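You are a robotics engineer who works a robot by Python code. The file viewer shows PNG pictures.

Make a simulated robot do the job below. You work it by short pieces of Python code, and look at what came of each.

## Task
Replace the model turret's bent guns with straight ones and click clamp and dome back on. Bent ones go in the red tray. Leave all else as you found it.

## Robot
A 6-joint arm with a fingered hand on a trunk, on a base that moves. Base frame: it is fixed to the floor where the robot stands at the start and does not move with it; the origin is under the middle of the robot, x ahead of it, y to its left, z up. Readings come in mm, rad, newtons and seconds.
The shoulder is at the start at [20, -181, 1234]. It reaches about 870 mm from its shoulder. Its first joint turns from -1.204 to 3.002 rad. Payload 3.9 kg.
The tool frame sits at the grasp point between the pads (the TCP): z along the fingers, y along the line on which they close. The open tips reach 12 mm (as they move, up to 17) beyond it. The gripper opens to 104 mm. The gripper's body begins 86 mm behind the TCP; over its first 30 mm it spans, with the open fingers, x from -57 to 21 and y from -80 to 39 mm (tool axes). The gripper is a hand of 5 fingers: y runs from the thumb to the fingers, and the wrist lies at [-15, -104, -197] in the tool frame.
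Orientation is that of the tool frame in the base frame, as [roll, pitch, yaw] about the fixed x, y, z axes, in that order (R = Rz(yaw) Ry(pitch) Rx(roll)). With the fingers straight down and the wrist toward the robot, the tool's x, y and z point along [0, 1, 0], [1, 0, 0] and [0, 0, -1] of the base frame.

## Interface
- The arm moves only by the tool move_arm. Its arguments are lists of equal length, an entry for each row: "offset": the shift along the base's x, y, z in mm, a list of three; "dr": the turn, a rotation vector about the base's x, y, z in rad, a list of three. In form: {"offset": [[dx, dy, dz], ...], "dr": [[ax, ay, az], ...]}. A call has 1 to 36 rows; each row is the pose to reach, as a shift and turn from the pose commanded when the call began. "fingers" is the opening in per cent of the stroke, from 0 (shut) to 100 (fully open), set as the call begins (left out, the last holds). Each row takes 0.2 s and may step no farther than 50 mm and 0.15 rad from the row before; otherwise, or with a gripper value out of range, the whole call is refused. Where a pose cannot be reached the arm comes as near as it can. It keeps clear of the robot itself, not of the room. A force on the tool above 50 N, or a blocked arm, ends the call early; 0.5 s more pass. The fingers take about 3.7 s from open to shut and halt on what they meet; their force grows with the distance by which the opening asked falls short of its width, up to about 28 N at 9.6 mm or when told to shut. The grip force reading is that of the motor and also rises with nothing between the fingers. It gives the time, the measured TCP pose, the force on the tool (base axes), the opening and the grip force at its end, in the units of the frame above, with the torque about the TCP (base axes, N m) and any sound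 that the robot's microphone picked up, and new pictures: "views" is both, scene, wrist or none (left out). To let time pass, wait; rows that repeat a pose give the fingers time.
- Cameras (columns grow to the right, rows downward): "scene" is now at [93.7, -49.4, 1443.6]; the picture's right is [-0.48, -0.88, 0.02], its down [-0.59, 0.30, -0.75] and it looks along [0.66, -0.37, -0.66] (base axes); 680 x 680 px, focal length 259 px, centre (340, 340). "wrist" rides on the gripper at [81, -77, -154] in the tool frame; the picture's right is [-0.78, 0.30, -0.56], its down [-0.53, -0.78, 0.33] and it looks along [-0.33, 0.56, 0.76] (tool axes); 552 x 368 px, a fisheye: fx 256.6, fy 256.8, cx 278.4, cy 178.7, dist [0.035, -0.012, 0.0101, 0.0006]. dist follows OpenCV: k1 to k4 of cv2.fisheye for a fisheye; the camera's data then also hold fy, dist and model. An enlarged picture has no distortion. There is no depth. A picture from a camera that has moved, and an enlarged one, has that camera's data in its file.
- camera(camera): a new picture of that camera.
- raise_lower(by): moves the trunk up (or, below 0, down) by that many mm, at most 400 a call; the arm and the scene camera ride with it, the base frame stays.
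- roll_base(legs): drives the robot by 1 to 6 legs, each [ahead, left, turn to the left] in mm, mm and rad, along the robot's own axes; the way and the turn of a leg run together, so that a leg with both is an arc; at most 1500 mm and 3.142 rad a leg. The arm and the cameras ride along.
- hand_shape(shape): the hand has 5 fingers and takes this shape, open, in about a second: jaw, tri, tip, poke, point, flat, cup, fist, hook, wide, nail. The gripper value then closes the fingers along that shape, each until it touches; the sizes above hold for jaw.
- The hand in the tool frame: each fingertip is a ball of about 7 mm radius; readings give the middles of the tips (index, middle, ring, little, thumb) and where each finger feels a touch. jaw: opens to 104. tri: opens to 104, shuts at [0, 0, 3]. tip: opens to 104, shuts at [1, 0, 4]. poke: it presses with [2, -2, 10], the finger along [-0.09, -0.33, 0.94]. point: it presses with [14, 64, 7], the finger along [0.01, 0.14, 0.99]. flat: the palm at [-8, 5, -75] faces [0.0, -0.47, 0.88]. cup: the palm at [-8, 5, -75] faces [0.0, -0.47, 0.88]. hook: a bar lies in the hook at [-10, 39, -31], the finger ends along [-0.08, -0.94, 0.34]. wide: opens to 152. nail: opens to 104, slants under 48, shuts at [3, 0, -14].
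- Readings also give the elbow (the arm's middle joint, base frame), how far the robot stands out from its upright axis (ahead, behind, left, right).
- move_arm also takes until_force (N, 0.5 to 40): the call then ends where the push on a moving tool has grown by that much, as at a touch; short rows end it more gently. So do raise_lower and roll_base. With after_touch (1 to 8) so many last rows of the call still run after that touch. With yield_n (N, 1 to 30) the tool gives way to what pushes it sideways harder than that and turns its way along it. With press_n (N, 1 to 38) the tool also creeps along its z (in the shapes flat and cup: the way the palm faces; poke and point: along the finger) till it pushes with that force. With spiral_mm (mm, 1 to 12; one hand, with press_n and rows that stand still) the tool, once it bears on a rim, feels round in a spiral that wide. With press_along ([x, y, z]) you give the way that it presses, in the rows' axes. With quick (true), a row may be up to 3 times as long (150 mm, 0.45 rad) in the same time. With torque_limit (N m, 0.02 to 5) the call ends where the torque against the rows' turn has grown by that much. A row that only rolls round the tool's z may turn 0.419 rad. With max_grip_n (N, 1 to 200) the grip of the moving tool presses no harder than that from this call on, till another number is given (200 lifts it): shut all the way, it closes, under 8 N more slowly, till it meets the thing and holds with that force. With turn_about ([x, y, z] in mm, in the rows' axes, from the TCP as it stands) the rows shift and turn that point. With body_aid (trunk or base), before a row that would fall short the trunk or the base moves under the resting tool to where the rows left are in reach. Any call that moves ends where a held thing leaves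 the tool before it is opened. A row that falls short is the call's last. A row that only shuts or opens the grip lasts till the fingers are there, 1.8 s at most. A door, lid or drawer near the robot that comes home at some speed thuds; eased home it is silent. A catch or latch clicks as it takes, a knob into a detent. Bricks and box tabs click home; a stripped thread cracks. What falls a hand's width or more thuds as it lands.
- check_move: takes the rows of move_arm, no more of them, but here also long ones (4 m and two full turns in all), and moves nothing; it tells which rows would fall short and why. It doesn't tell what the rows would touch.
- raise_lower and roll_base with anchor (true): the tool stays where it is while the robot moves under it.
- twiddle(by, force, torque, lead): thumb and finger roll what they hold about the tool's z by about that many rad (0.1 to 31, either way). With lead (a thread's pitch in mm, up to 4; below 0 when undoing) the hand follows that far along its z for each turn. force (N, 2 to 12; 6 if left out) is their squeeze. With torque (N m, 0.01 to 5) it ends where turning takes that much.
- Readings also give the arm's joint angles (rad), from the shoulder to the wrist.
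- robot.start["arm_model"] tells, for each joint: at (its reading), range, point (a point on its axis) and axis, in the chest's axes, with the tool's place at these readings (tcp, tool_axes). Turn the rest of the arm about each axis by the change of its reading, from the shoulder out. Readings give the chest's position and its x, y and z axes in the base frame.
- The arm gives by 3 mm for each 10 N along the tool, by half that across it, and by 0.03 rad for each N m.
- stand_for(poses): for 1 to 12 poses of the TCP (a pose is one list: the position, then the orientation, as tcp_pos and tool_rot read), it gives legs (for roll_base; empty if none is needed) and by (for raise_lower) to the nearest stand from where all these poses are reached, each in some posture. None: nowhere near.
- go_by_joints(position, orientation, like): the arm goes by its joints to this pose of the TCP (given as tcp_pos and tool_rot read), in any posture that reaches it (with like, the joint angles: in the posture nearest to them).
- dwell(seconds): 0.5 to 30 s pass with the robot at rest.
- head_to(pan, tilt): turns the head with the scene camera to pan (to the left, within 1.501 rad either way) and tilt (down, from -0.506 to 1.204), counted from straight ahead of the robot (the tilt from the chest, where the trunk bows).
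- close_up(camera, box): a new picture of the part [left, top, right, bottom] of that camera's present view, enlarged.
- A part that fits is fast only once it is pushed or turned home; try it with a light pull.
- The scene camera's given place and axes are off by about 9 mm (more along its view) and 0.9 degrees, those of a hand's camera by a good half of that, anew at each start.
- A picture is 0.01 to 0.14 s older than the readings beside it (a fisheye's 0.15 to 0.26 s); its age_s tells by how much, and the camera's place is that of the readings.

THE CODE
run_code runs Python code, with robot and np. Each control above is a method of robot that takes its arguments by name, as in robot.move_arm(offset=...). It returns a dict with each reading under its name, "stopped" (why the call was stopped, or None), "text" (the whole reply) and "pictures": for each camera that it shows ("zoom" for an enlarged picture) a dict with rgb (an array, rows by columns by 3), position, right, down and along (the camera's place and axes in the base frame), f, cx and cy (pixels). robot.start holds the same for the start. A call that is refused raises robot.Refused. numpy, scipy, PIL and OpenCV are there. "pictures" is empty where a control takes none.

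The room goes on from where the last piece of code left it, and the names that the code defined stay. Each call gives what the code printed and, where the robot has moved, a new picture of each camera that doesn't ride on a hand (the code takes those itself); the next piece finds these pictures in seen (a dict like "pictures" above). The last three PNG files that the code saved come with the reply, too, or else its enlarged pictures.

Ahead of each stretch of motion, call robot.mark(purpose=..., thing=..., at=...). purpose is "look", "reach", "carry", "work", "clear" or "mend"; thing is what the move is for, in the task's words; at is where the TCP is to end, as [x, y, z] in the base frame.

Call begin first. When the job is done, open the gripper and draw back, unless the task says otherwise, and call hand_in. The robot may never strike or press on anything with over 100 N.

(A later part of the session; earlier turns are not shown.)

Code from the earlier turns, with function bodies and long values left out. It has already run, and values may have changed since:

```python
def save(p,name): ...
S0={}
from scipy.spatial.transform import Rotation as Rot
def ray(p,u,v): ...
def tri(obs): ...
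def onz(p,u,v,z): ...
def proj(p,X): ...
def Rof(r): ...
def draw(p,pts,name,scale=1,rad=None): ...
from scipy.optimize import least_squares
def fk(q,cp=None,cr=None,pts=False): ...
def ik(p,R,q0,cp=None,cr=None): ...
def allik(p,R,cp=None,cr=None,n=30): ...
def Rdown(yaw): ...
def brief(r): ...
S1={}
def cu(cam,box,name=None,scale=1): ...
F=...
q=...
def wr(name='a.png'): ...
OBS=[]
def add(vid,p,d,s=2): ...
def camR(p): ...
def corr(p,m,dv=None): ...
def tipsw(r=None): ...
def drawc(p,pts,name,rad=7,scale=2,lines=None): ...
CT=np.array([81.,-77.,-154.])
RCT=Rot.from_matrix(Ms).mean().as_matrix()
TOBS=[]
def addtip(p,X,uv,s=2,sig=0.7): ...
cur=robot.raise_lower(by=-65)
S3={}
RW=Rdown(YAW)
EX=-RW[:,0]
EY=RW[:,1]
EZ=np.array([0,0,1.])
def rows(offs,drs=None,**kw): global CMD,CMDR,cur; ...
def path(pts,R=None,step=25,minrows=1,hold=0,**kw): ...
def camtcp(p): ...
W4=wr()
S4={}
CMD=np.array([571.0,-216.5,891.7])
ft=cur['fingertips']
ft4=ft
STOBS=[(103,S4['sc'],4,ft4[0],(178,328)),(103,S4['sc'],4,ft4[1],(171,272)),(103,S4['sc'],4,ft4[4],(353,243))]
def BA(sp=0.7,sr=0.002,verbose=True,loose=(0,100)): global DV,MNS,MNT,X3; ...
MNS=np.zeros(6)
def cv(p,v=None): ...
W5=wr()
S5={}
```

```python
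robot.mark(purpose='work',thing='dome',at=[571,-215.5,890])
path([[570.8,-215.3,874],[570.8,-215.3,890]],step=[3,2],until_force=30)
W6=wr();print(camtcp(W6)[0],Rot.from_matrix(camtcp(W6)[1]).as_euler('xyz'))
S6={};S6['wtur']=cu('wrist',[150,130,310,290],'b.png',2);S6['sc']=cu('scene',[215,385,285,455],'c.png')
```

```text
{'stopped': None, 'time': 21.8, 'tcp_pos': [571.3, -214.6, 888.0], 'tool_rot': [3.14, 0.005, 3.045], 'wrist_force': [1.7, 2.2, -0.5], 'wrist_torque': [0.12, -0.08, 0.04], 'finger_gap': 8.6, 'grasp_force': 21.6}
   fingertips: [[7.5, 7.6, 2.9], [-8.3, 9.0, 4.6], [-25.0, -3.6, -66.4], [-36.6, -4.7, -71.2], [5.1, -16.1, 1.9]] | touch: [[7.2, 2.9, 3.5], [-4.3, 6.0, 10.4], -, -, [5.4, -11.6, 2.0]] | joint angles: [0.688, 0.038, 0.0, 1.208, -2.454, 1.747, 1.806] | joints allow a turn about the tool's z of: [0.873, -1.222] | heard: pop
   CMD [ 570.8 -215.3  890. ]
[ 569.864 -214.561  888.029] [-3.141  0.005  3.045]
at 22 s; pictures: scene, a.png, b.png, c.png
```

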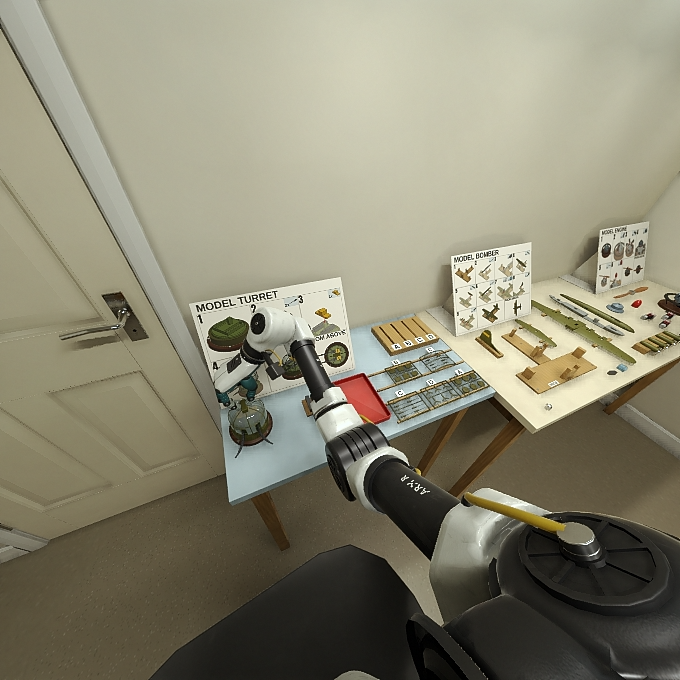

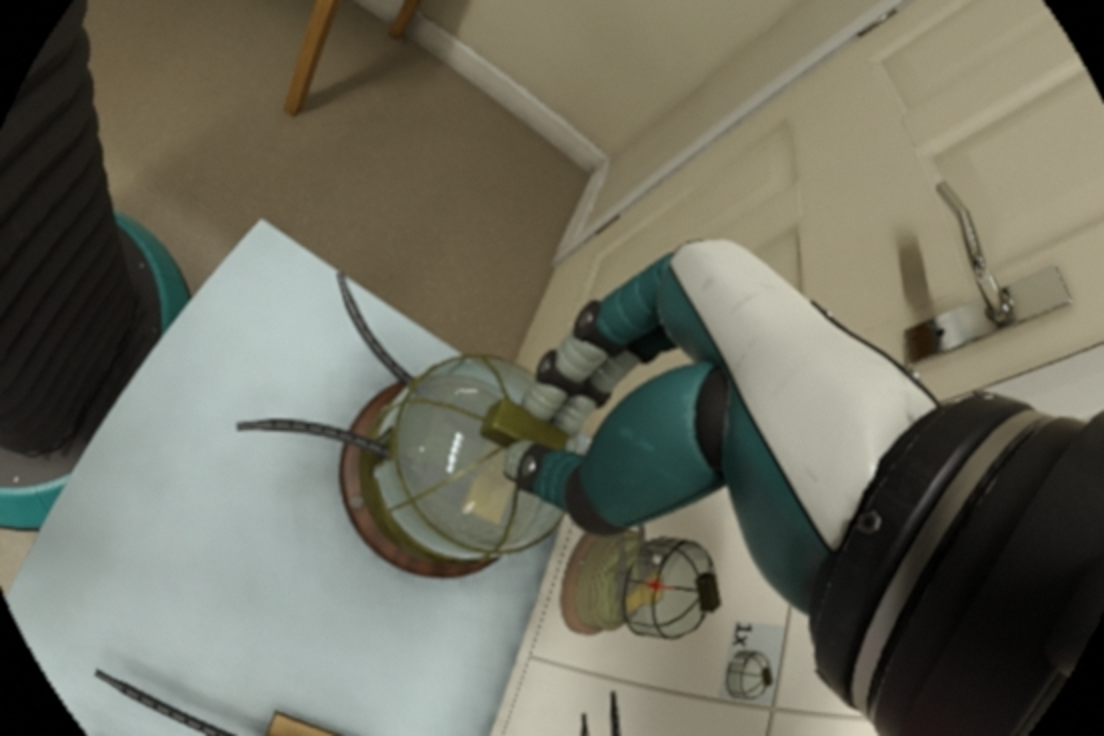

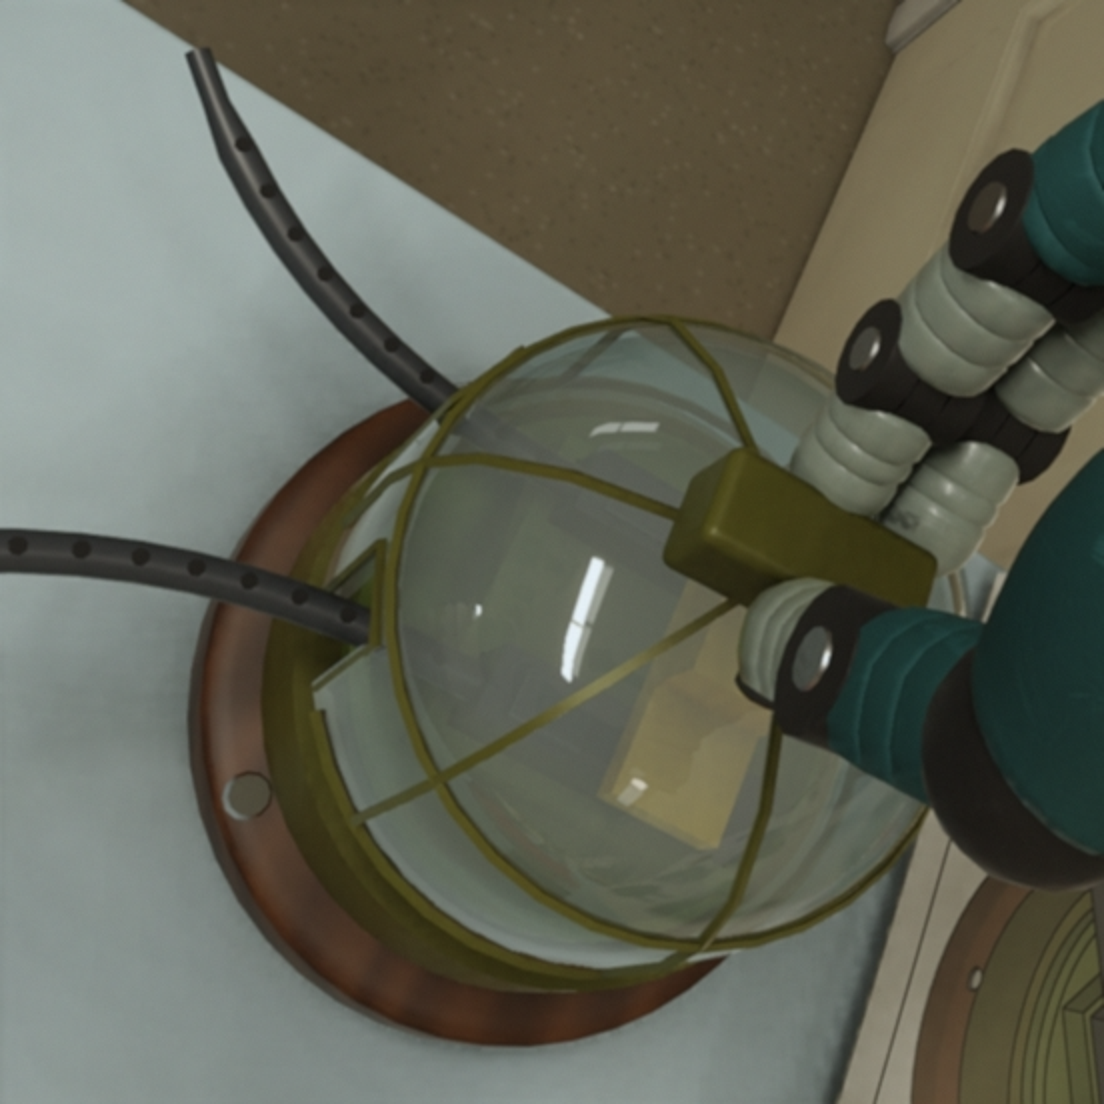

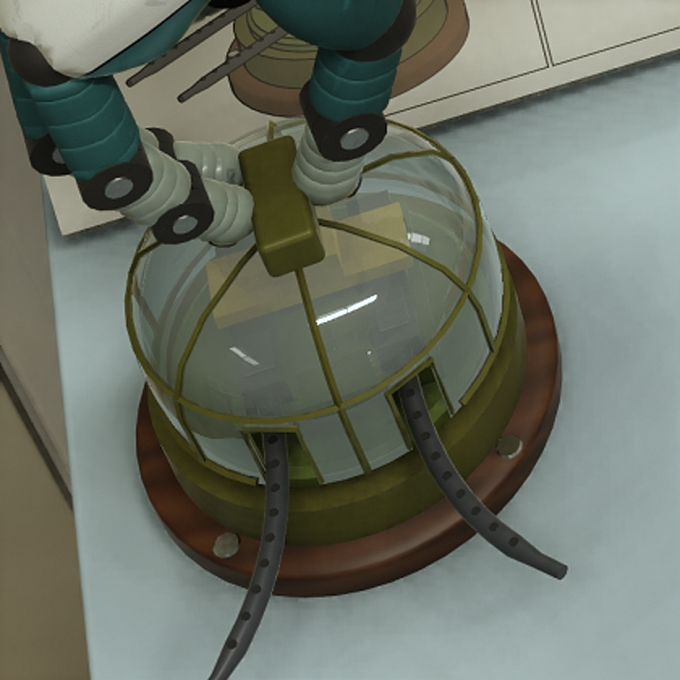

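```python
def fitview(p,d,s=2,prior=(1.0,0.003)):
    # per-view pose correction from fixed, known points
    def f(x):
        q=corr(p,MNS if p['cam']=='scene' else MNT,x);r=[]
        for n,(u,v) in d.items():
            o,dd=ray(q,u/s,v/s);e=X3[n]-o;r+=list((e/np.linalg.norm(e)-dd)/0.0007)
        return np.r_[r,x[:3]/prior[0],x[3:]/prior[1]]
    so=least_squares(f,np.zeros(6),x_scale=[1,1,1,.003,.003,.003]);print('view corr',so.x[:3].round(1),(so.x[3:]*1000).round(1),np.linalg.norm(so.fun[:-6].reshape(-1,3),axis=1).round(1));return so.x
def fitobj(model,obs,c,prior=(20,0.3)):
    def f(x):
        R=Rot.from_rotvec(x[3:]).as_matrix();r=[]
        for q,d,s in obs:
            for n,(u,v) in d.items():
                o,dd=ray(q,u/s,v/s);e=R@(model[n]-c)+c+x[:3]-o;r+=list(np.cross(e,dd)/0.3)
        return np.r_[r,x[:3]/prior[0],x[3:]/prior[1]]
    so=least_squares(f,np.zeros(6),x_scale=[1,1,1,.02,.02,.02],loss='soft_l1',f_scale=2);print('obj shift',so.x[:3].round(1),'rot deg',np.degrees(so.x[3:]).round(1),(0.3*np.linalg.norm(so.fun[:-6].reshape(-1,3),axis=1)).round(1));return so.x
DOME={k:X3[k].copy() for k in X3 if k.startswith(('rib','hB','hF'))};HC=np.array([570,-217.8,873.5])
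DV[6]=fitview(S6['wtur'],{'s2':(247,795),'holeL':(242,144),'holeR':(16,545),'tipL':(198,52)})
DV[106]=fitview(S6['sc'],{'s1':(226,545),'s2':(510,446),'holeL':(226,645),'holeR':(513,541),'tipR':(563,572)},1)
x=fitobj(DOME,[(cv(S6['wtur'],6),{'ribF':(427,464),'ribFR':(437,780),'ribR':(706,945),'ribFL':(653,319),'hFL':(740,445),'hFR':(714,535),'hBL':(941,560)},2),(cv(S6['sc'],106),{'ribF':(339,404),'ribFR':(468,292),'ribFL':(179,400),'hBL':(237,149),'hBR':(292,134)},1)],HC)
Rd=Rot.from_rotvec(x[3:]).as_matrix();tp,tR=camtcp(corr(W6,np.zeros(6),DV[6]))
T=np.array(cur['fingertips'])@tR.T+tp
print('tips in handle frame',((T-HC-x[:3])@Rd)@np.stack([EX,EY,EZ],1))
```

```text
view corr [-6.2 -5.4  4.1] [ 15.  -12.7 -30.4] [13.3  8.7 24.6  8.5]
view corr [-0.1  0.  -0. ] [ 0.1  0.2 -0.2] [0.1 0.4 0.1 0.5 0.4]
obj shift [-3.6 -0.4 10.4] rot deg [-1.2 -0.6  1.5] [1.7 2.9 3.4 0.9 0.6 0.6 1.7 0.9 0.6 1.7 1.8 0.9]
tips in handle frame [[ -5.441   5.773   7.695]
 [ 10.423   6.264   6.085]
 [ 25.994  -9.864  76.627]
 [ 37.482 -11.843  81.412]
 [ -4.498 -18.05    7.849]]
at 22 s; pictures: none, as the robot has not moved
```

```python
DV[6]=fitview(S6['wtur'],{'s2':(247,795),'holeL':(242,144),'tipL':(198,52)})
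x=fitobj(DOME,[(cv(S6['wtur'],6),{'ribF':(427,464),'ribFR':(437,780),'ribR':(706,945),'ribFL':(653,319),'hFL':(740,445),'hFR':(714,535),'hBL':(941,560)},2),(cv(S6['sc'],106),{'ribF':(339,404),'ribFR':(468,292),'ribFL':(179,400),'hBL':(237,149),'hBR':(292,134)},1)],HC)
Rd=Rot.from_rotvec(x[3:]).as_matrix();tp,tR=camtcp(corr(W6,np.zeros(6),DV[6]));print(tp)
T=np.array(cur['fingertips'])@tR.T+tp
TF=np.stack([EX,EY,EZ],1)
print('tips in handle frame',((T-HC-x[:3])@Rd)@TF)
```

```text
view corr [1.  0.2 1.5] [ 0.9  1.7 -8.9] [1.8 1.2 0.8]
obj shift [-4.2  0.6 12.6] rot deg [-2.1 -0.7  1.4] [0.1 0.1 0.5 0.8 0.1 0.4 0.3 0.1 0.6 2.2 0.4 0.5]
[ 571.186 -215.061  889.41 ]
tips in handle frame [[ -1.981  10.398   0.811]
 [ 13.839  11.271  -1.05 ]
 [ 30.913  -4.525  69.218]
 [ 42.52   -6.23   73.818]
 [ -0.463 -13.396   0.924]]
at 22 s; pictures: none, as the robot has not moved
```

```python
r=robot.camera(camera='wrist');print(r['text'])
cur=robot.dwell(seconds=0.5);brief(cur)
W7=wr(None);print(camtcp(W7)[0],Rot.from_matrix(camtcp(W7)[1]).as_euler('xyz'),camtcp(S6['wtur'])[0])
S7={};S7['wtur']=cu('wrist',[115,125,305,300],'a.png',2);S7['wh']=cu('wrist',[230,175,305,250],'b.png',2);S7['sc']=cu('scene',[225,385,265,425],'c.png')
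```

```text
taken
{'stopped': None, 'time': 22.3, 'tcp_pos': [571.4, -214.5, 888.3], 'tool_rot': [3.14, 0.005, 3.045], 'wrist_force': [1.7, 0.9, -1.4], 'wrist_torque': [0.13, -0.11, 0.0], 'finger_gap': 8.6, 'grasp_force': 22.0}
   mean force: [2.24, 1.88, -1.01] | fingertips: [[7.5, 7.6, 2.9], [-8.3, 9.0, 4.6], [-25.0, -3.6, -66.4], [-36.6, -4.7, -71.2], [5.1, -16.1, 1.9]] | touch: [[7.0, 3.1, 2.8], [-4.5, 6.0, 10.5], -, -, [5.0, -10.7, 1.7]] | joint angles: [0.688, 0.038, 0.0, 1.208, -2.454, 1.747, 1.806]
[ 569.927 -214.465  888.306] [-3.141  0.005  3.045] [ 569.864 -214.561  888.029]
at 22 s; pictures: scene, a.png, b.png, c.png
```

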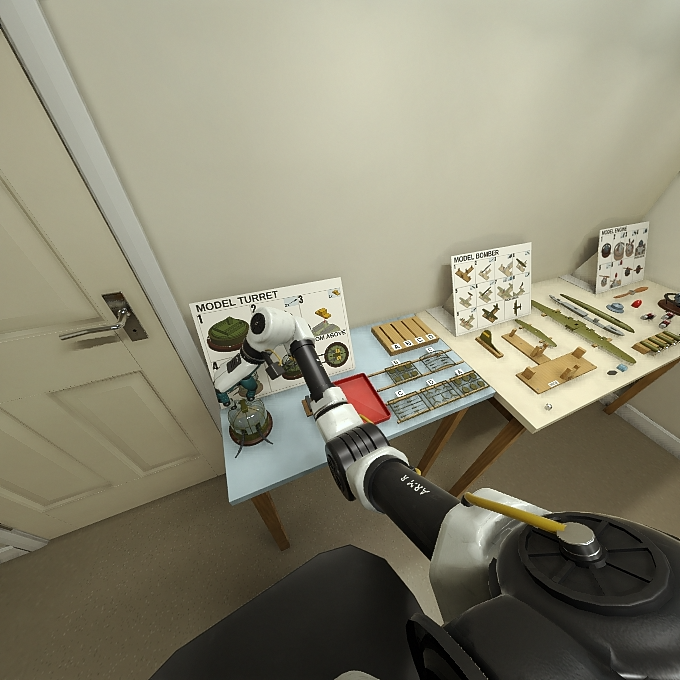

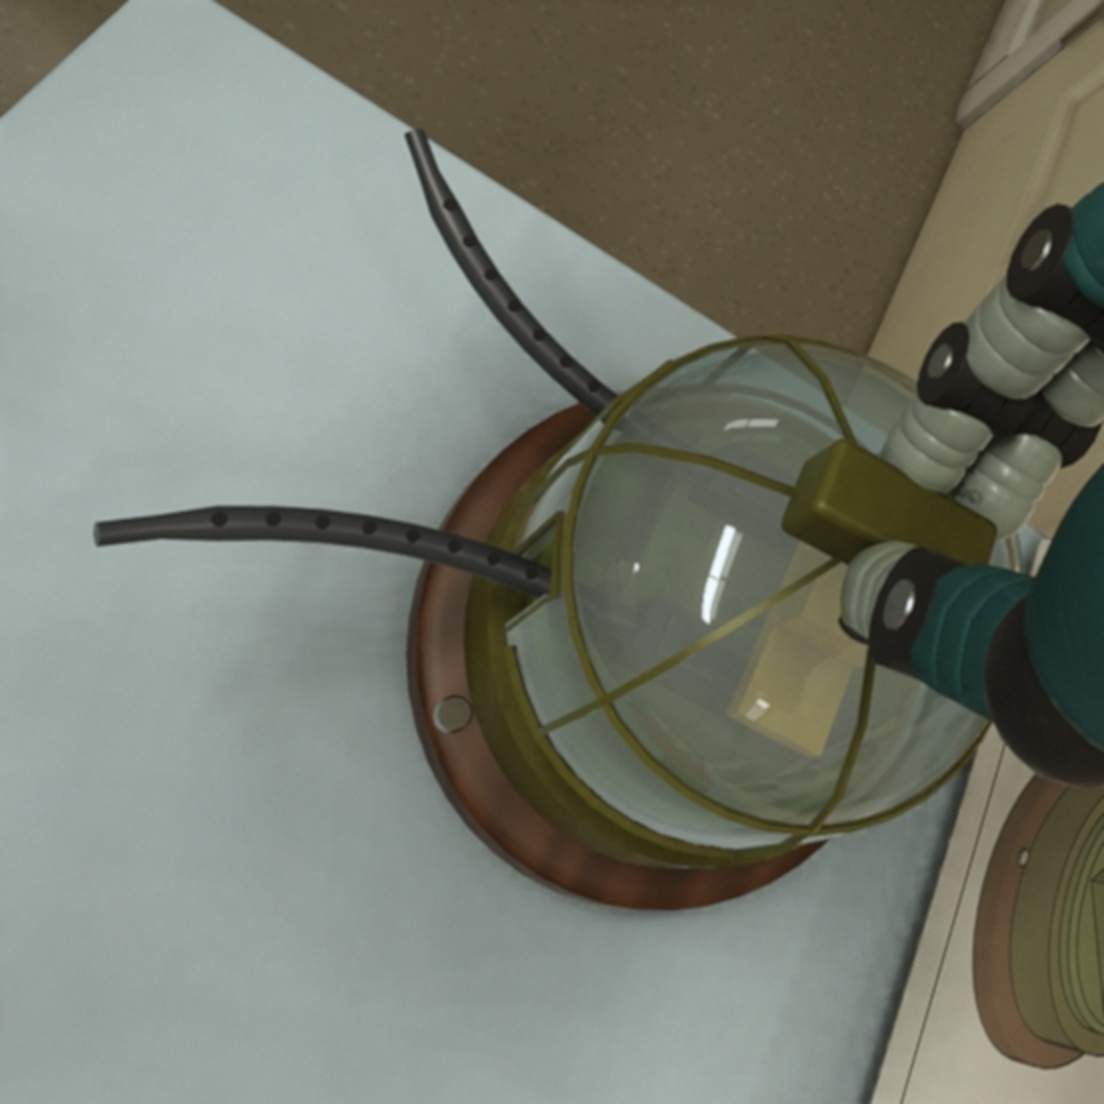

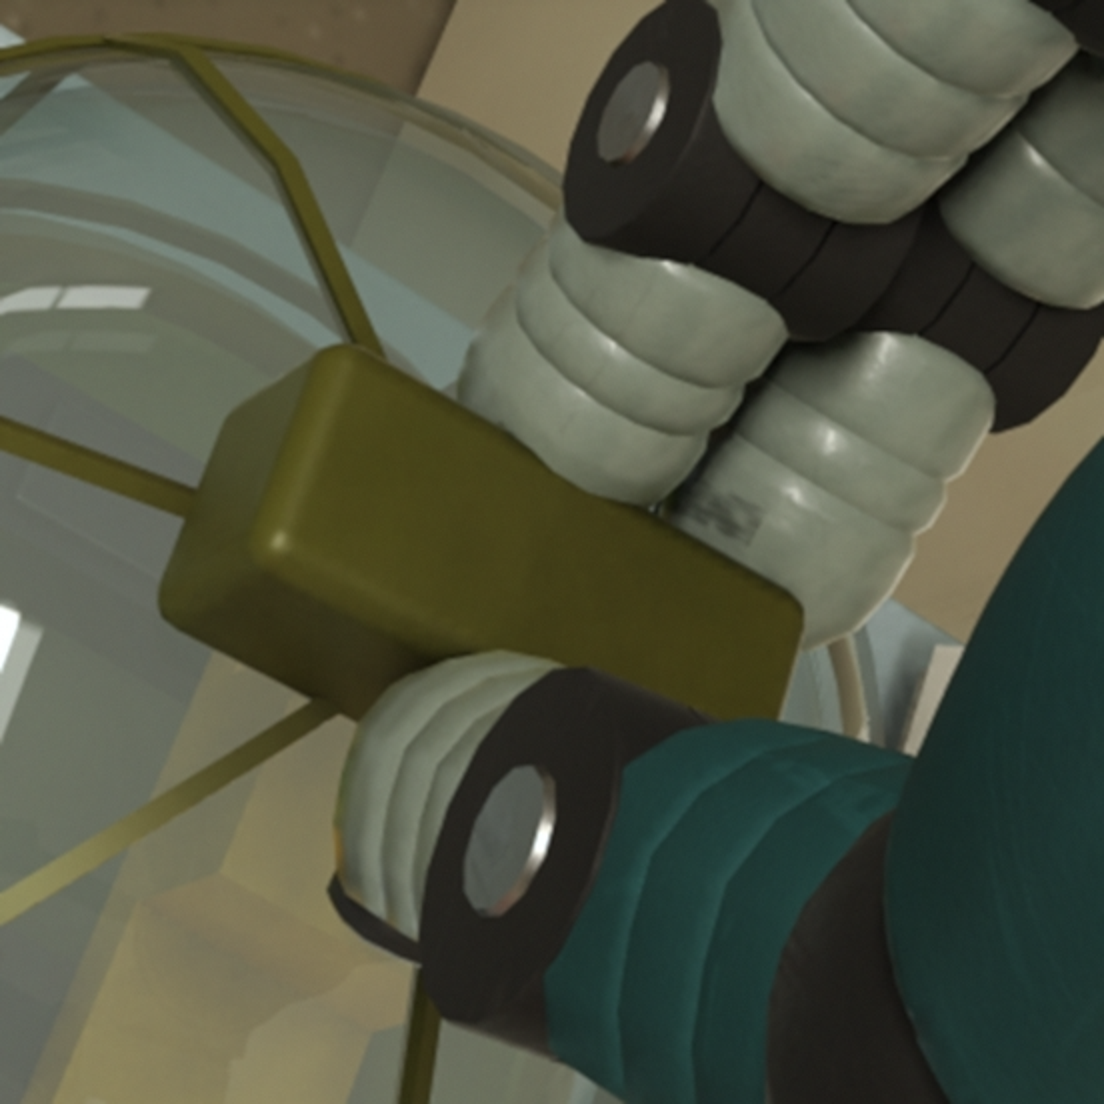

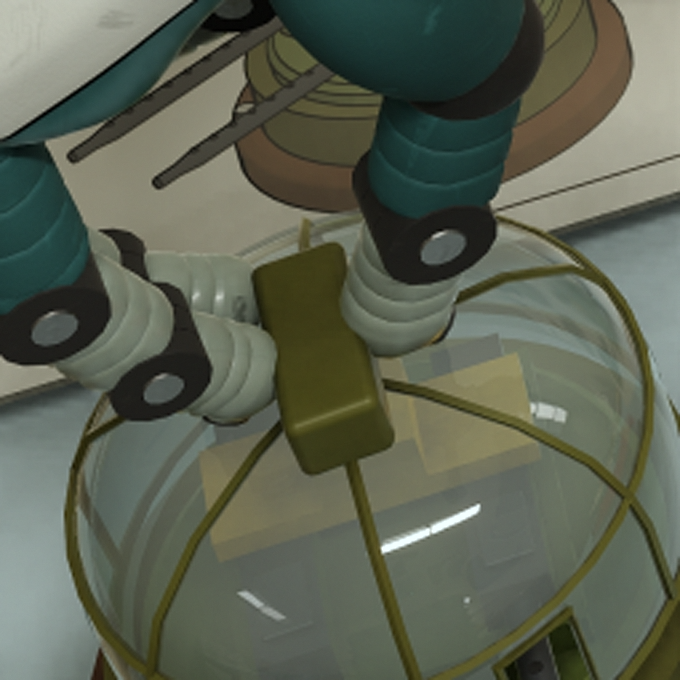

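```python
pts=np.array([[574,-213.8,892],[574,-213.8,938],[545,-250,940],[480,-300,925],[460,-307,900],[460,-307,862]])
print(robot.check_move(offset=(pts-CMD).tolist(),dr=[[0,0,0]]*len(pts))['text'])
robot.mark(purpose='carry',thing='dome',at=[460,-307,844])
path(pts[:2],step=[3,9])
S8={};S8['sc']=cu('scene',[205,370,295,460],'c.png');W8=wr()
```

```text
every row is in reach
fingertips at the last pose, as now bent (base frame): [[454.0, -299.0, 859.0], [469.0, -299.0, 857.0], [485.0, -313.0, 928.0], [497.0, -315.0, 933.0], [454.0, -322.0, 860.0]]
{'stopped': None, 'time': 24.3, 'tcp_pos': [573.1, -213.6, 938.4], 'tool_rot': [3.141, 0.002, 3.047], 'wrist_force': [0.1, -0.8, -0.2], 'wrist_torque': [-0.01, -0.02, 0.0], 'finger_gap': 8.5, 'grasp_force': 21.8}
   fingertips: [[7.3, 8.2, 3.5], [-8.3, 9.0, 4.6], [-25.0, -3.6, -66.4], [-36.6, -4.7, -71.2], [5.1, -16.1, 1.9]] | touch: [[6.8, 2.9, 3.0], [-4.9, 5.2, 9.5], -, -, [4.8, -12.7, 3.8]] | joint angles: [0.759, 0.035, 0.0, 1.253, -2.445, 1.841, 1.883] | joints allow a turn about the tool's z of: [0.873, -0.349]
   CMD [ 574.  -213.8  938. ]
at 24 s; pictures: scene, c.png, a.png
```

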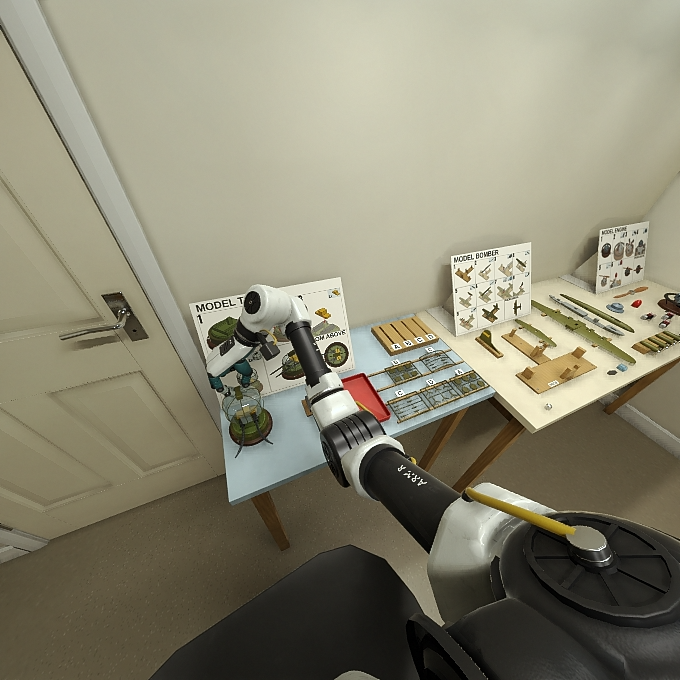

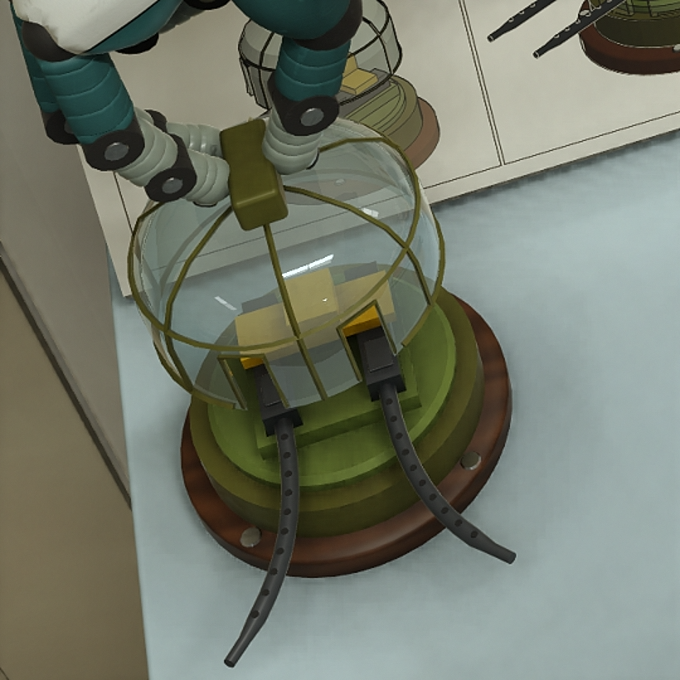

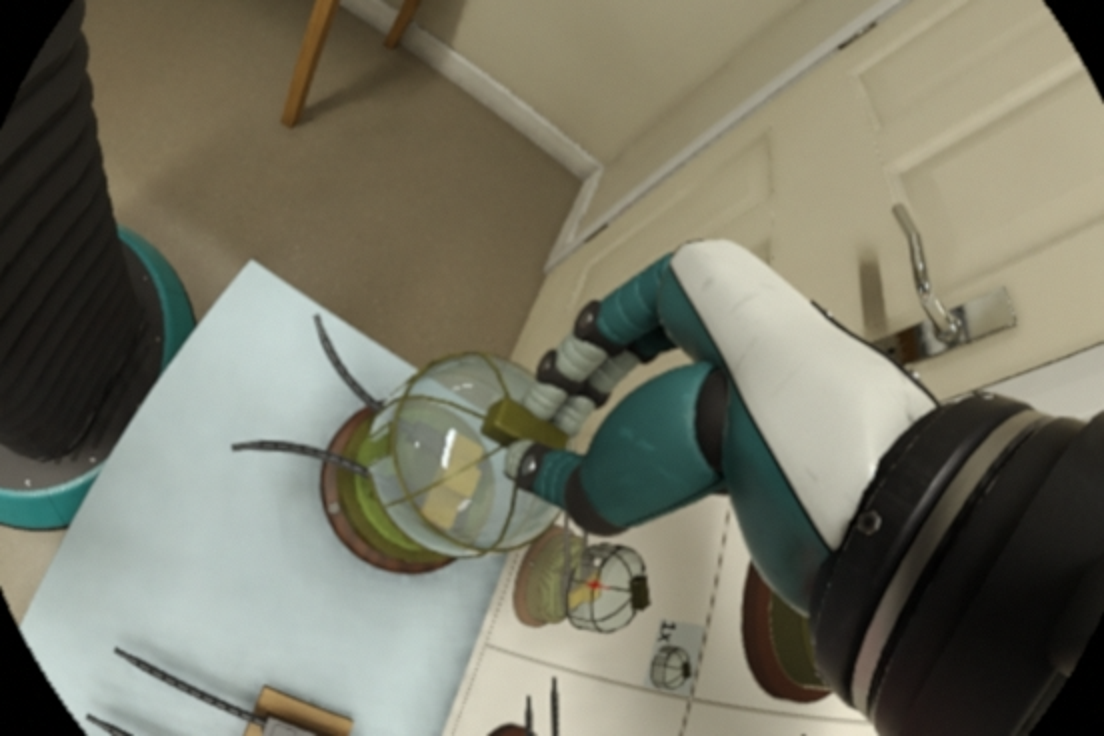

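```python
path(pts[2:],step=[18,22,16,13])
path([[460,-307,836]],step=3,until_force=2)
W9=wr();print(camtcp(W9)[0])
S9={};S9['sc']=cu('scene',[215,390,335,490],'c.png');S9['wtur']=cu('wrist',[230,130,380,260],'b.png',2)
```

```text
{'stopped': None, 'time': 27.4, 'tcp_pos': [459.7, -305.2, 862.1], 'tool_rot': [-3.14, 0.002, 3.047], 'wrist_force': [0.3, 0.0, -1.4], 'wrist_torque': [0.0, -0.02, -0.01], 'finger_gap': 8.3, 'grasp_force': 22.2}
   fingertips: [[6.2, 7.1, 2.6], [-8.3, 9.0, 4.6], [-25.0, -3.6, -66.4], [-36.6, -4.7, -71.2], [4.5, -16.1, 2.2]] | touch: [[7.4, 3.2, 3.1], [-4.9, 5.2, 9.9], -, -, [4.1, -12.0, 3.8]] | joint angles: [0.342, 0.318, 0.0, 1.62, -2.164, 1.784, 1.871] | joints allow a turn about the tool's z of: [1.047, -0.349]
   CMD [ 460. -307.  862.]
{'stopped': "stopped in row 7: the force on the tool changed by as much as was asked; the commanded pose now lies on the row's line, as far along as the tool got", 'time': 29.4, 'tcp_pos': [460.0, -307.0, 847.3], 'tool_rot': [3.141, 0.002, 3.047], 'wrist_force': [0.1, -0.7, -0.1], 'wrist_torque': [0.04, -0.02, 0.03], 'finger_gap': 8.3, 'grasp_force': 22.3}
   fingertips: [[6.2, 7.1, 2.6], [-8.1, 7.8, 5.3], [-25.0, -3.6, -66.4], [-36.6, -4.7, -71.2], [4.5, -16.1, 2.2]] | touch: [[7.1, 2.6, 2.5], [-5.0, 4.7, 9.7], -, -, [5.4, -12.8, 4.2]] | joint angles: [0.325, 0.312, 0.0, 1.593, -2.176, 1.756, 1.838] | joints allow a turn about the tool's z of: [1.047, -0.349] | stopped in row 7: the force on the tool changed by as much as was asked; the commanded pose now lies on the row's line, as far along as the tool got
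   CMD [ 460.  -307.   847.3]
[ 459.834 -306.283  846.911]
at 29 s; pictures: scene, a.png, c.png, b.png
```

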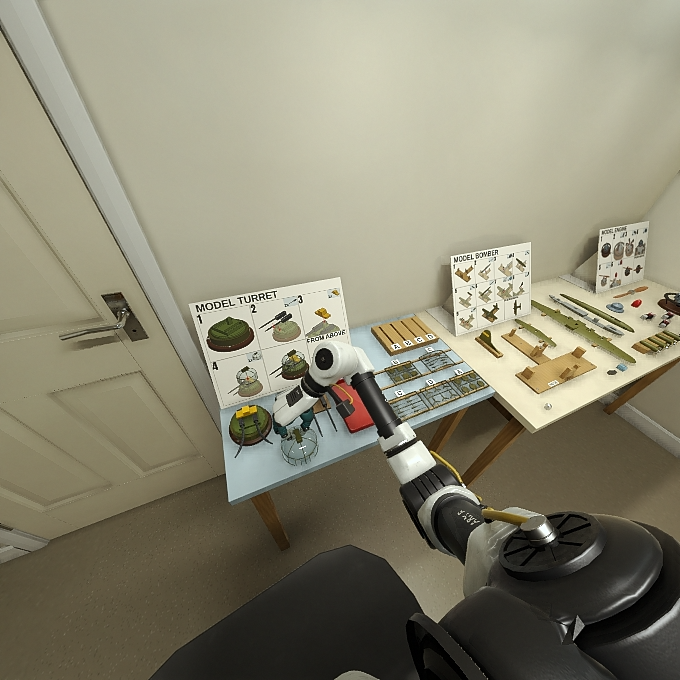

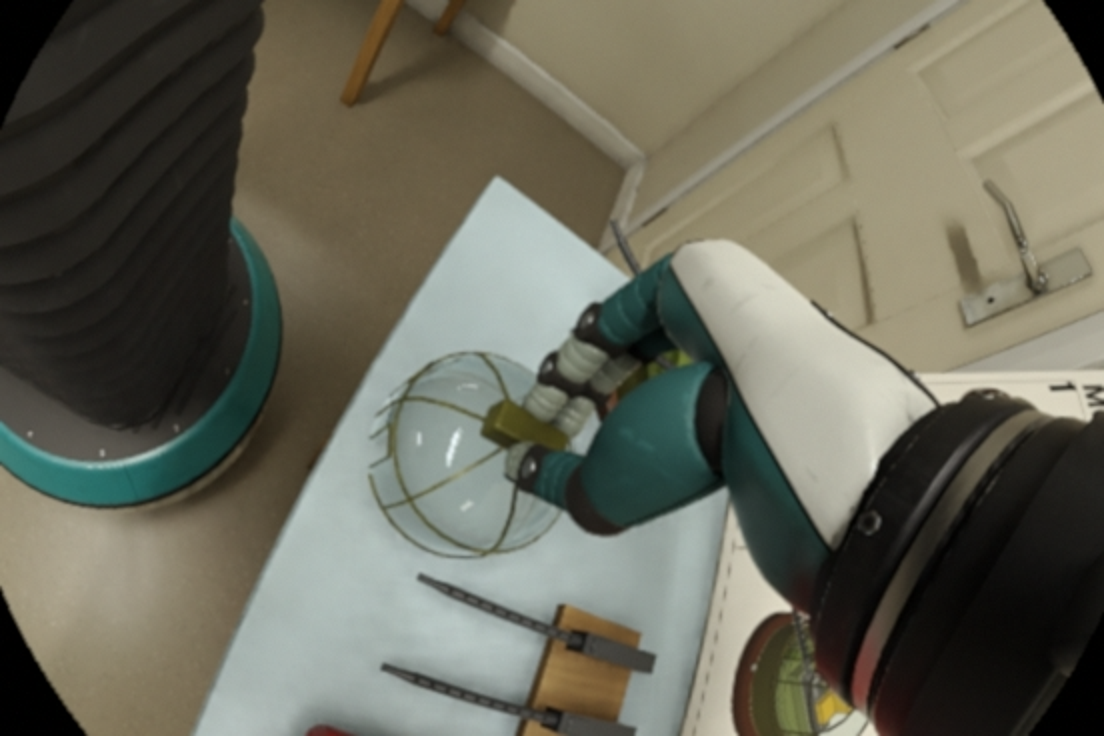

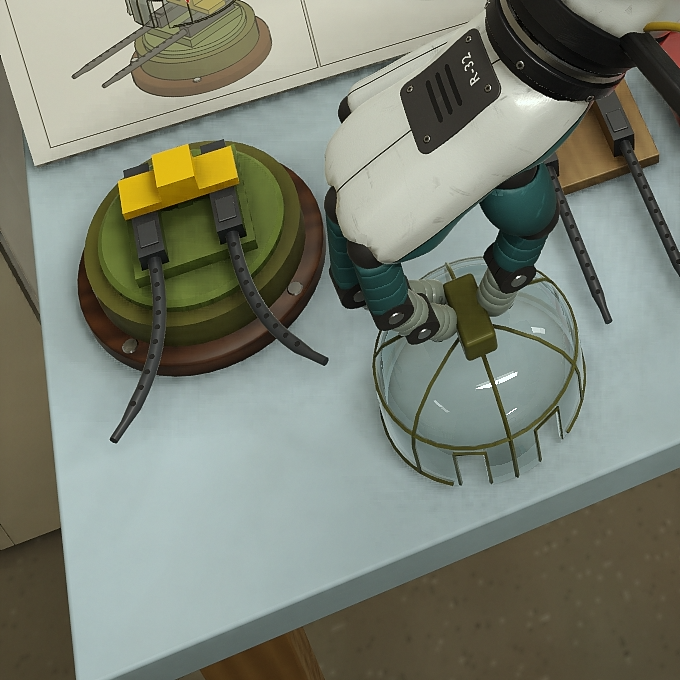

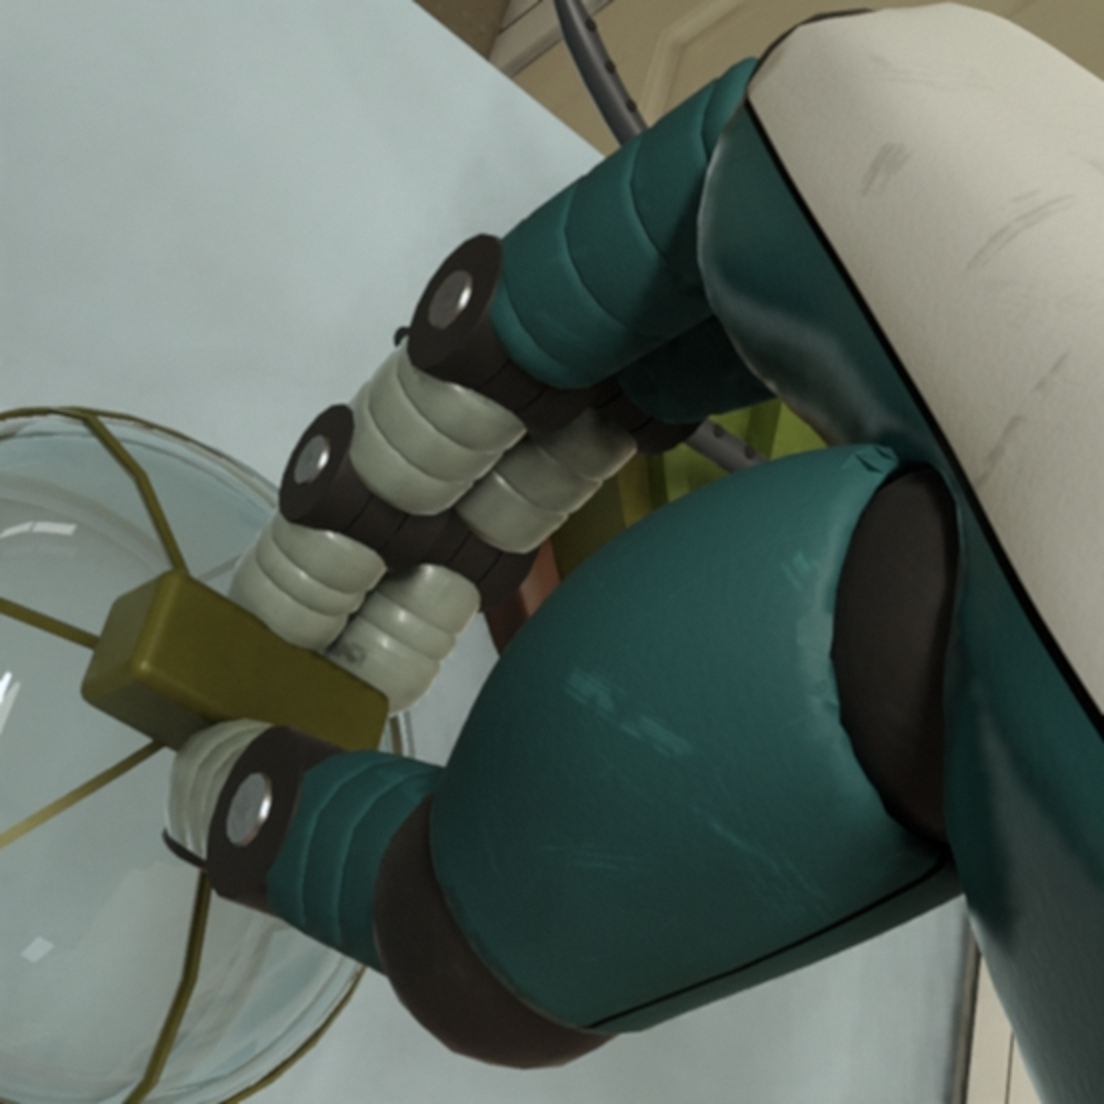

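```python
DOME_TCP=CMD.copy()
S9['wguns']=cu('wrist',[255,285,340,368],'a.png',2)
S9['tur']=cu('scene',[222,397,280,455],'b.png')
S9['wdome']=cu('wrist',[175,165,300,345],'c.png',2)
```

```text
at 29 s; pictures: a.png, b.png, c.png
```

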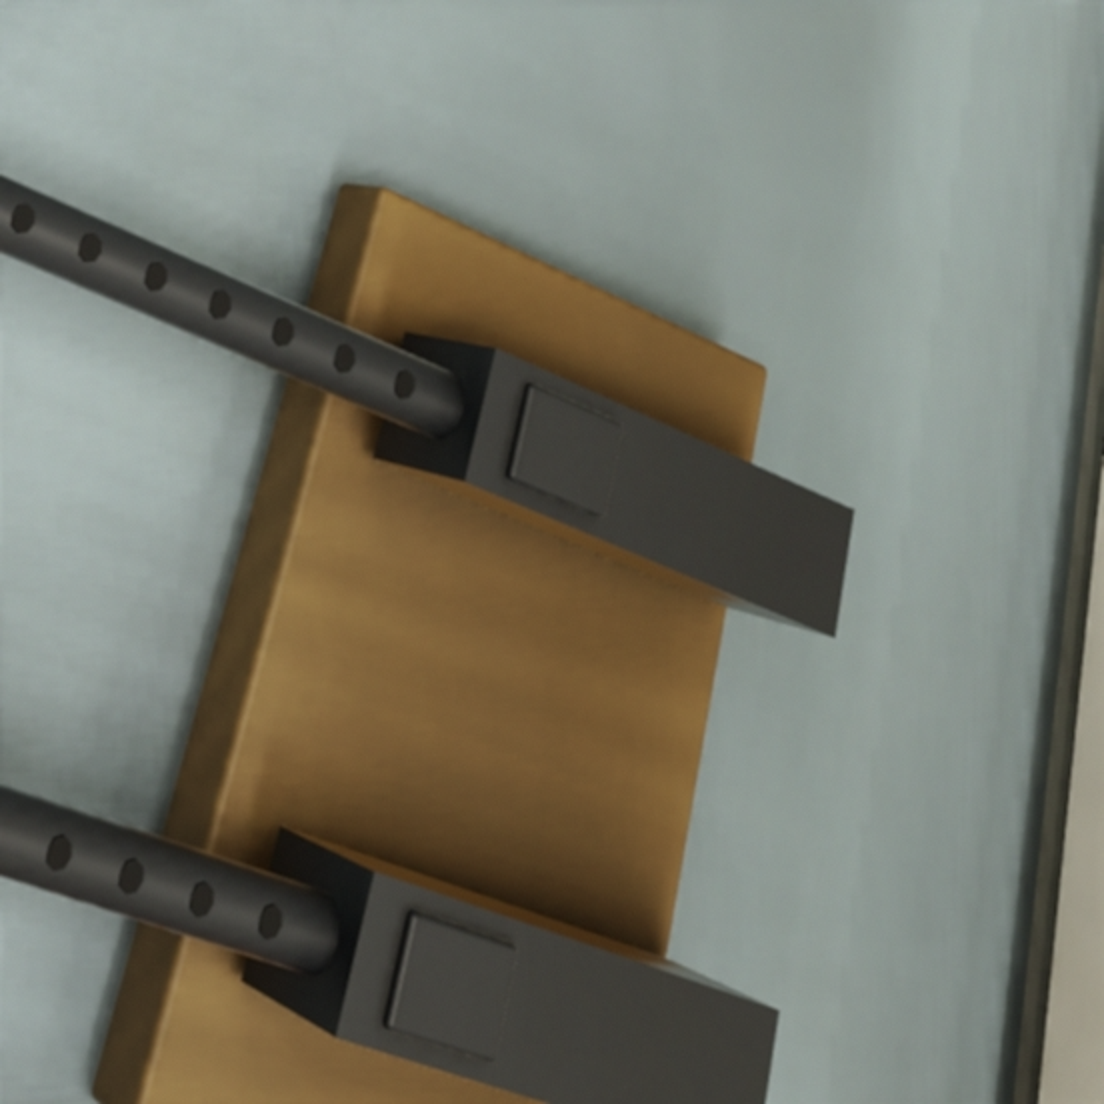

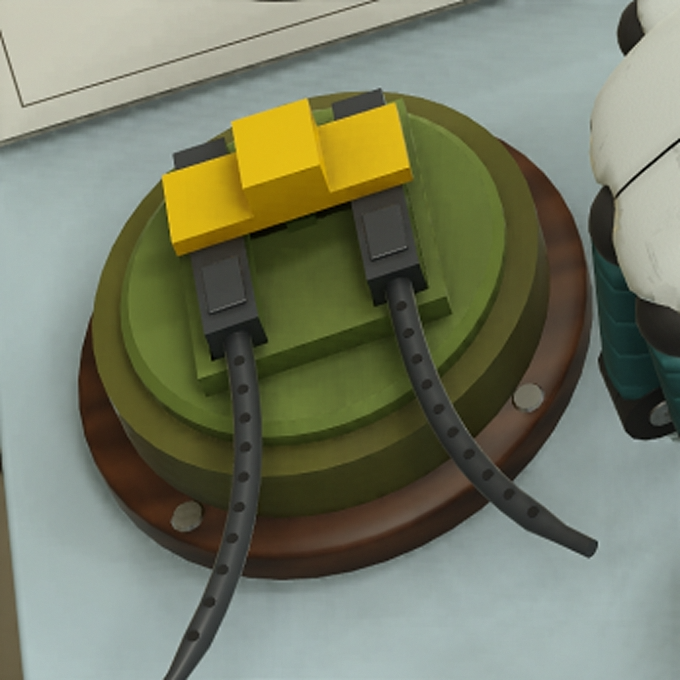

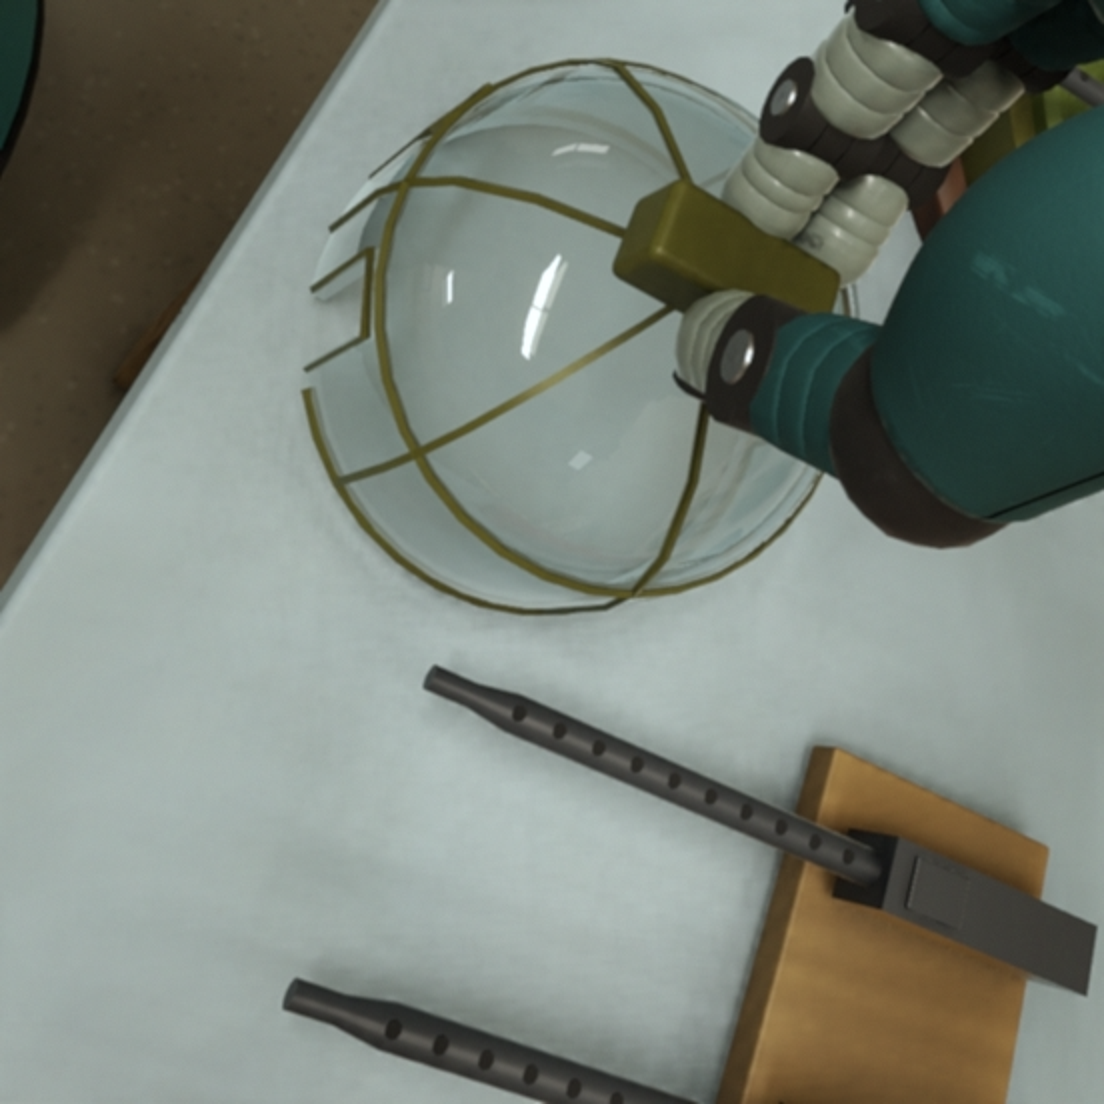

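```python
add(9,S9['wguns'],{'g1FL':(497,348),'g1FR':(466,480),'g1BL':(854,510),'g1BR':(835,637),'g2FL':(374,873),'g2FR':(336,1036),'g2BL':(779,1011),'blkFL':(383,186),'blkBL':(768,368)})
add(9,S9['wdome'],{'g1tip':(431,677),'g2tip':(290,994),'g1h':(519,712),'g2h':(393,1029)})
add(7,S7['wtur'],{'tipL':(415,132),'tipR':(98,533),'s2':(452,714),'holeL':(449,204),'holeR':(219,518)})
add(109,S9['tur'],{'s1':(187,516),'s2':(529,397),'tipR':(594,549),'holeR':(533,511),'holeL':(193,636)},1)
OBS[:]=[o for o in OBS if not(o[0].startswith(('hF','hB')) and o[1]>=100) and not(o[0]=='ribFL' and o[1]<100)]
BA(verbose=('g','s','blk'))
tp,tR=camtcp(corr(W7,np.zeros(6),DV[7]));DV[107]=DV[106]
for n,pw,uw,us in [('DIP',S7['wh'],(633,110),(163,388)),('PIP',S7['wtur'],(1036,248),(55,327)),('thIP',S7['wh'],(510,840),(443,246))]:
    X,e=tri([(cv(pw,7),uw[0]/2,uw[1]/2),(cv(S7['sc'],107),*us)]);print(n,tR.T@(X-tp),e)
TC=np.array([570,-217.8,0.])
def tf(X): return ((np.array(X)-TC)@TF).round(1)
def ft_(a): return TC+TF@np.array(a,float)
q=cv(S9['tur'],109)
print('wing FR',[ (tf(X),e) for X,e in [tri([(q,409,163),(cv(S7['wtur'],7),739/2,717/2)]),tri([(q,396,102),(cv(S7['wtur'],7),822/2,755/2)])]])
for z in (852,855): print([tf(onz(q,*uv,z)) for uv in [(231,122),(308,99),(321,164),(243,188)]])
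robot.mark(purpose='clear',thing='dome',at=[460,-307,875])
rows([[0,0,0]],fingers=28)
robot.mark(purpose='reach',thing='clamp',at=[582,-219,856])
path([[460,-307,875],[500,-275,898],[560,-228,898]],step=[10,20,20])
cur=robot.hand_shape(shape='tip');brief(cur)
W10=wr();print(camtcp(W10)[0])
```

```text
mount [ 0.596  7.145 -7.981] [-1.768  7.947  1.787] scene [ 7.767  4.981 23.447] [-10.334  17.158 -10.076] rms 0.8538799636894927 tips [0.6 0.5 2.1 1.4 0.4 0.7 1.7 0.6 0.6]
 view 0 [0.2 1.1 0.6] [ 0.6 -0.4  1.2]
 view 1 [ 0.1 -0.  -0.7] [-1.  -0.2  0.2]
 view 2 [-0.4 -0.2 -0.2] [-1.1  0.2 -1.1]
 view 3 [ 0.3 -0.2 -0.1] [-0.1 -1.2 -0.3]
 view 4 [-0.9  1.3  0.2] [0.4 0.4 1.5]
 view 7 [ 0.9 -0.3  2.4] [ 2.5  0.2 -3.3]
 view 9 [-0.  -0.4 -0.5] [-0.8  1.1  1.7]
 view 100 [-0.7  0.3  0.1] [ 0.5  0.6 -0.9]
 view 101 [ 0.2 -0.1 -0.2] [-0.2  0.1  0.2]
 view 103 [-0.1 -0.1 -0. ] [-0.5  0.1  0.3]
 view 109 [-0.1  0.1  0.1] [ 0.2  0.  -0.4]
blkBL [ 579.3 -367.1  787.2] [1.  0.7 1.6] [0.7 0.7 0.5 0.3]
blkBR [ 572.5 -440.7  786.6] [1.2 1.1 2.3] [0.6 0.1 0.7]
blkFL [ 525.  -361.5  787.3] [0.8 0.7 1.5] [0.6 0.7 1.  0.7]
blkFR [ 518.5 -435.3  786.1] [1.  1.  1.9] [0.6 0.5 0.2]
g1BL [ 577.3 -378.2  803.5] [1.  0.7 1.5] [0.8 1.3 0.6 0.3]
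g1BR [ 576.6 -389.2  803.2] [1.  0.8 1.5] [0.4 0.4 0.6 0.2]
g1FL [ 529.6 -373.4  803.6] [0.8 0.7 1.4] [0.9 0.5 1.4 0.7]
g1FR [ 528.7 -384.3  803.3] [0.9 0.7 1.4] [0.5 0.5 1.  0.7]
g1h [ 458.  -371.9  800.4] [0.8 0.7 1.4] [0.7 0.1 0.4]
g1tip [ 444.1 -370.6  797.4] [0.8 0.7 1.4] [0.4 0.3 0.4 0.2]
g2BL [ 573.5 -418.1  803.6] [1.  0.8 1.5] [0.7 0.6 0.9 0.3]
g2BR [ 572.4 -429.   803.7] [1.2 1.  2.2] [0.6 0.3 0.4]
g2FL [ 525.7 -413.4  803.4] [0.9 0.8 1.5] [0.8 0.4 0.6 0.1]
g2FR [ 525.  -424.2  803. ] [1.  0.8 1.5] [1.  0.5 0.8 0.2]
g2h [ 454.  -411.7  800.4] [0.9 0.8 1.5] [0.6 0.2 0.2]
g2tip [ 440.  -410.4  797.4] [0.9 0.8 1.5] [0.9 0.1 0.3 0.5]
s1 [ 536.7 -177.4  790.6] [0.7 0.7 1.3] [1.  0.6 0.3 0.  1.  0.4 0.7]
s2 [ 529.8 -250.8  790.6] [0.6 0.6 1.3] [0.9 0.7 0.9 0.8 0.9 0.3 0.3 1.  2.3 0.9]
Traceback (most recent call last):
  File "code31", line 8, in <module>
    tp,tR=camtcp(corr(W7,np.zeros(6),DV[7]));DV[107]=DV[106]
                                                     ~~^^^^^
KeyError: 106
at 29 s; pictures: none, as the robot has not moved
```

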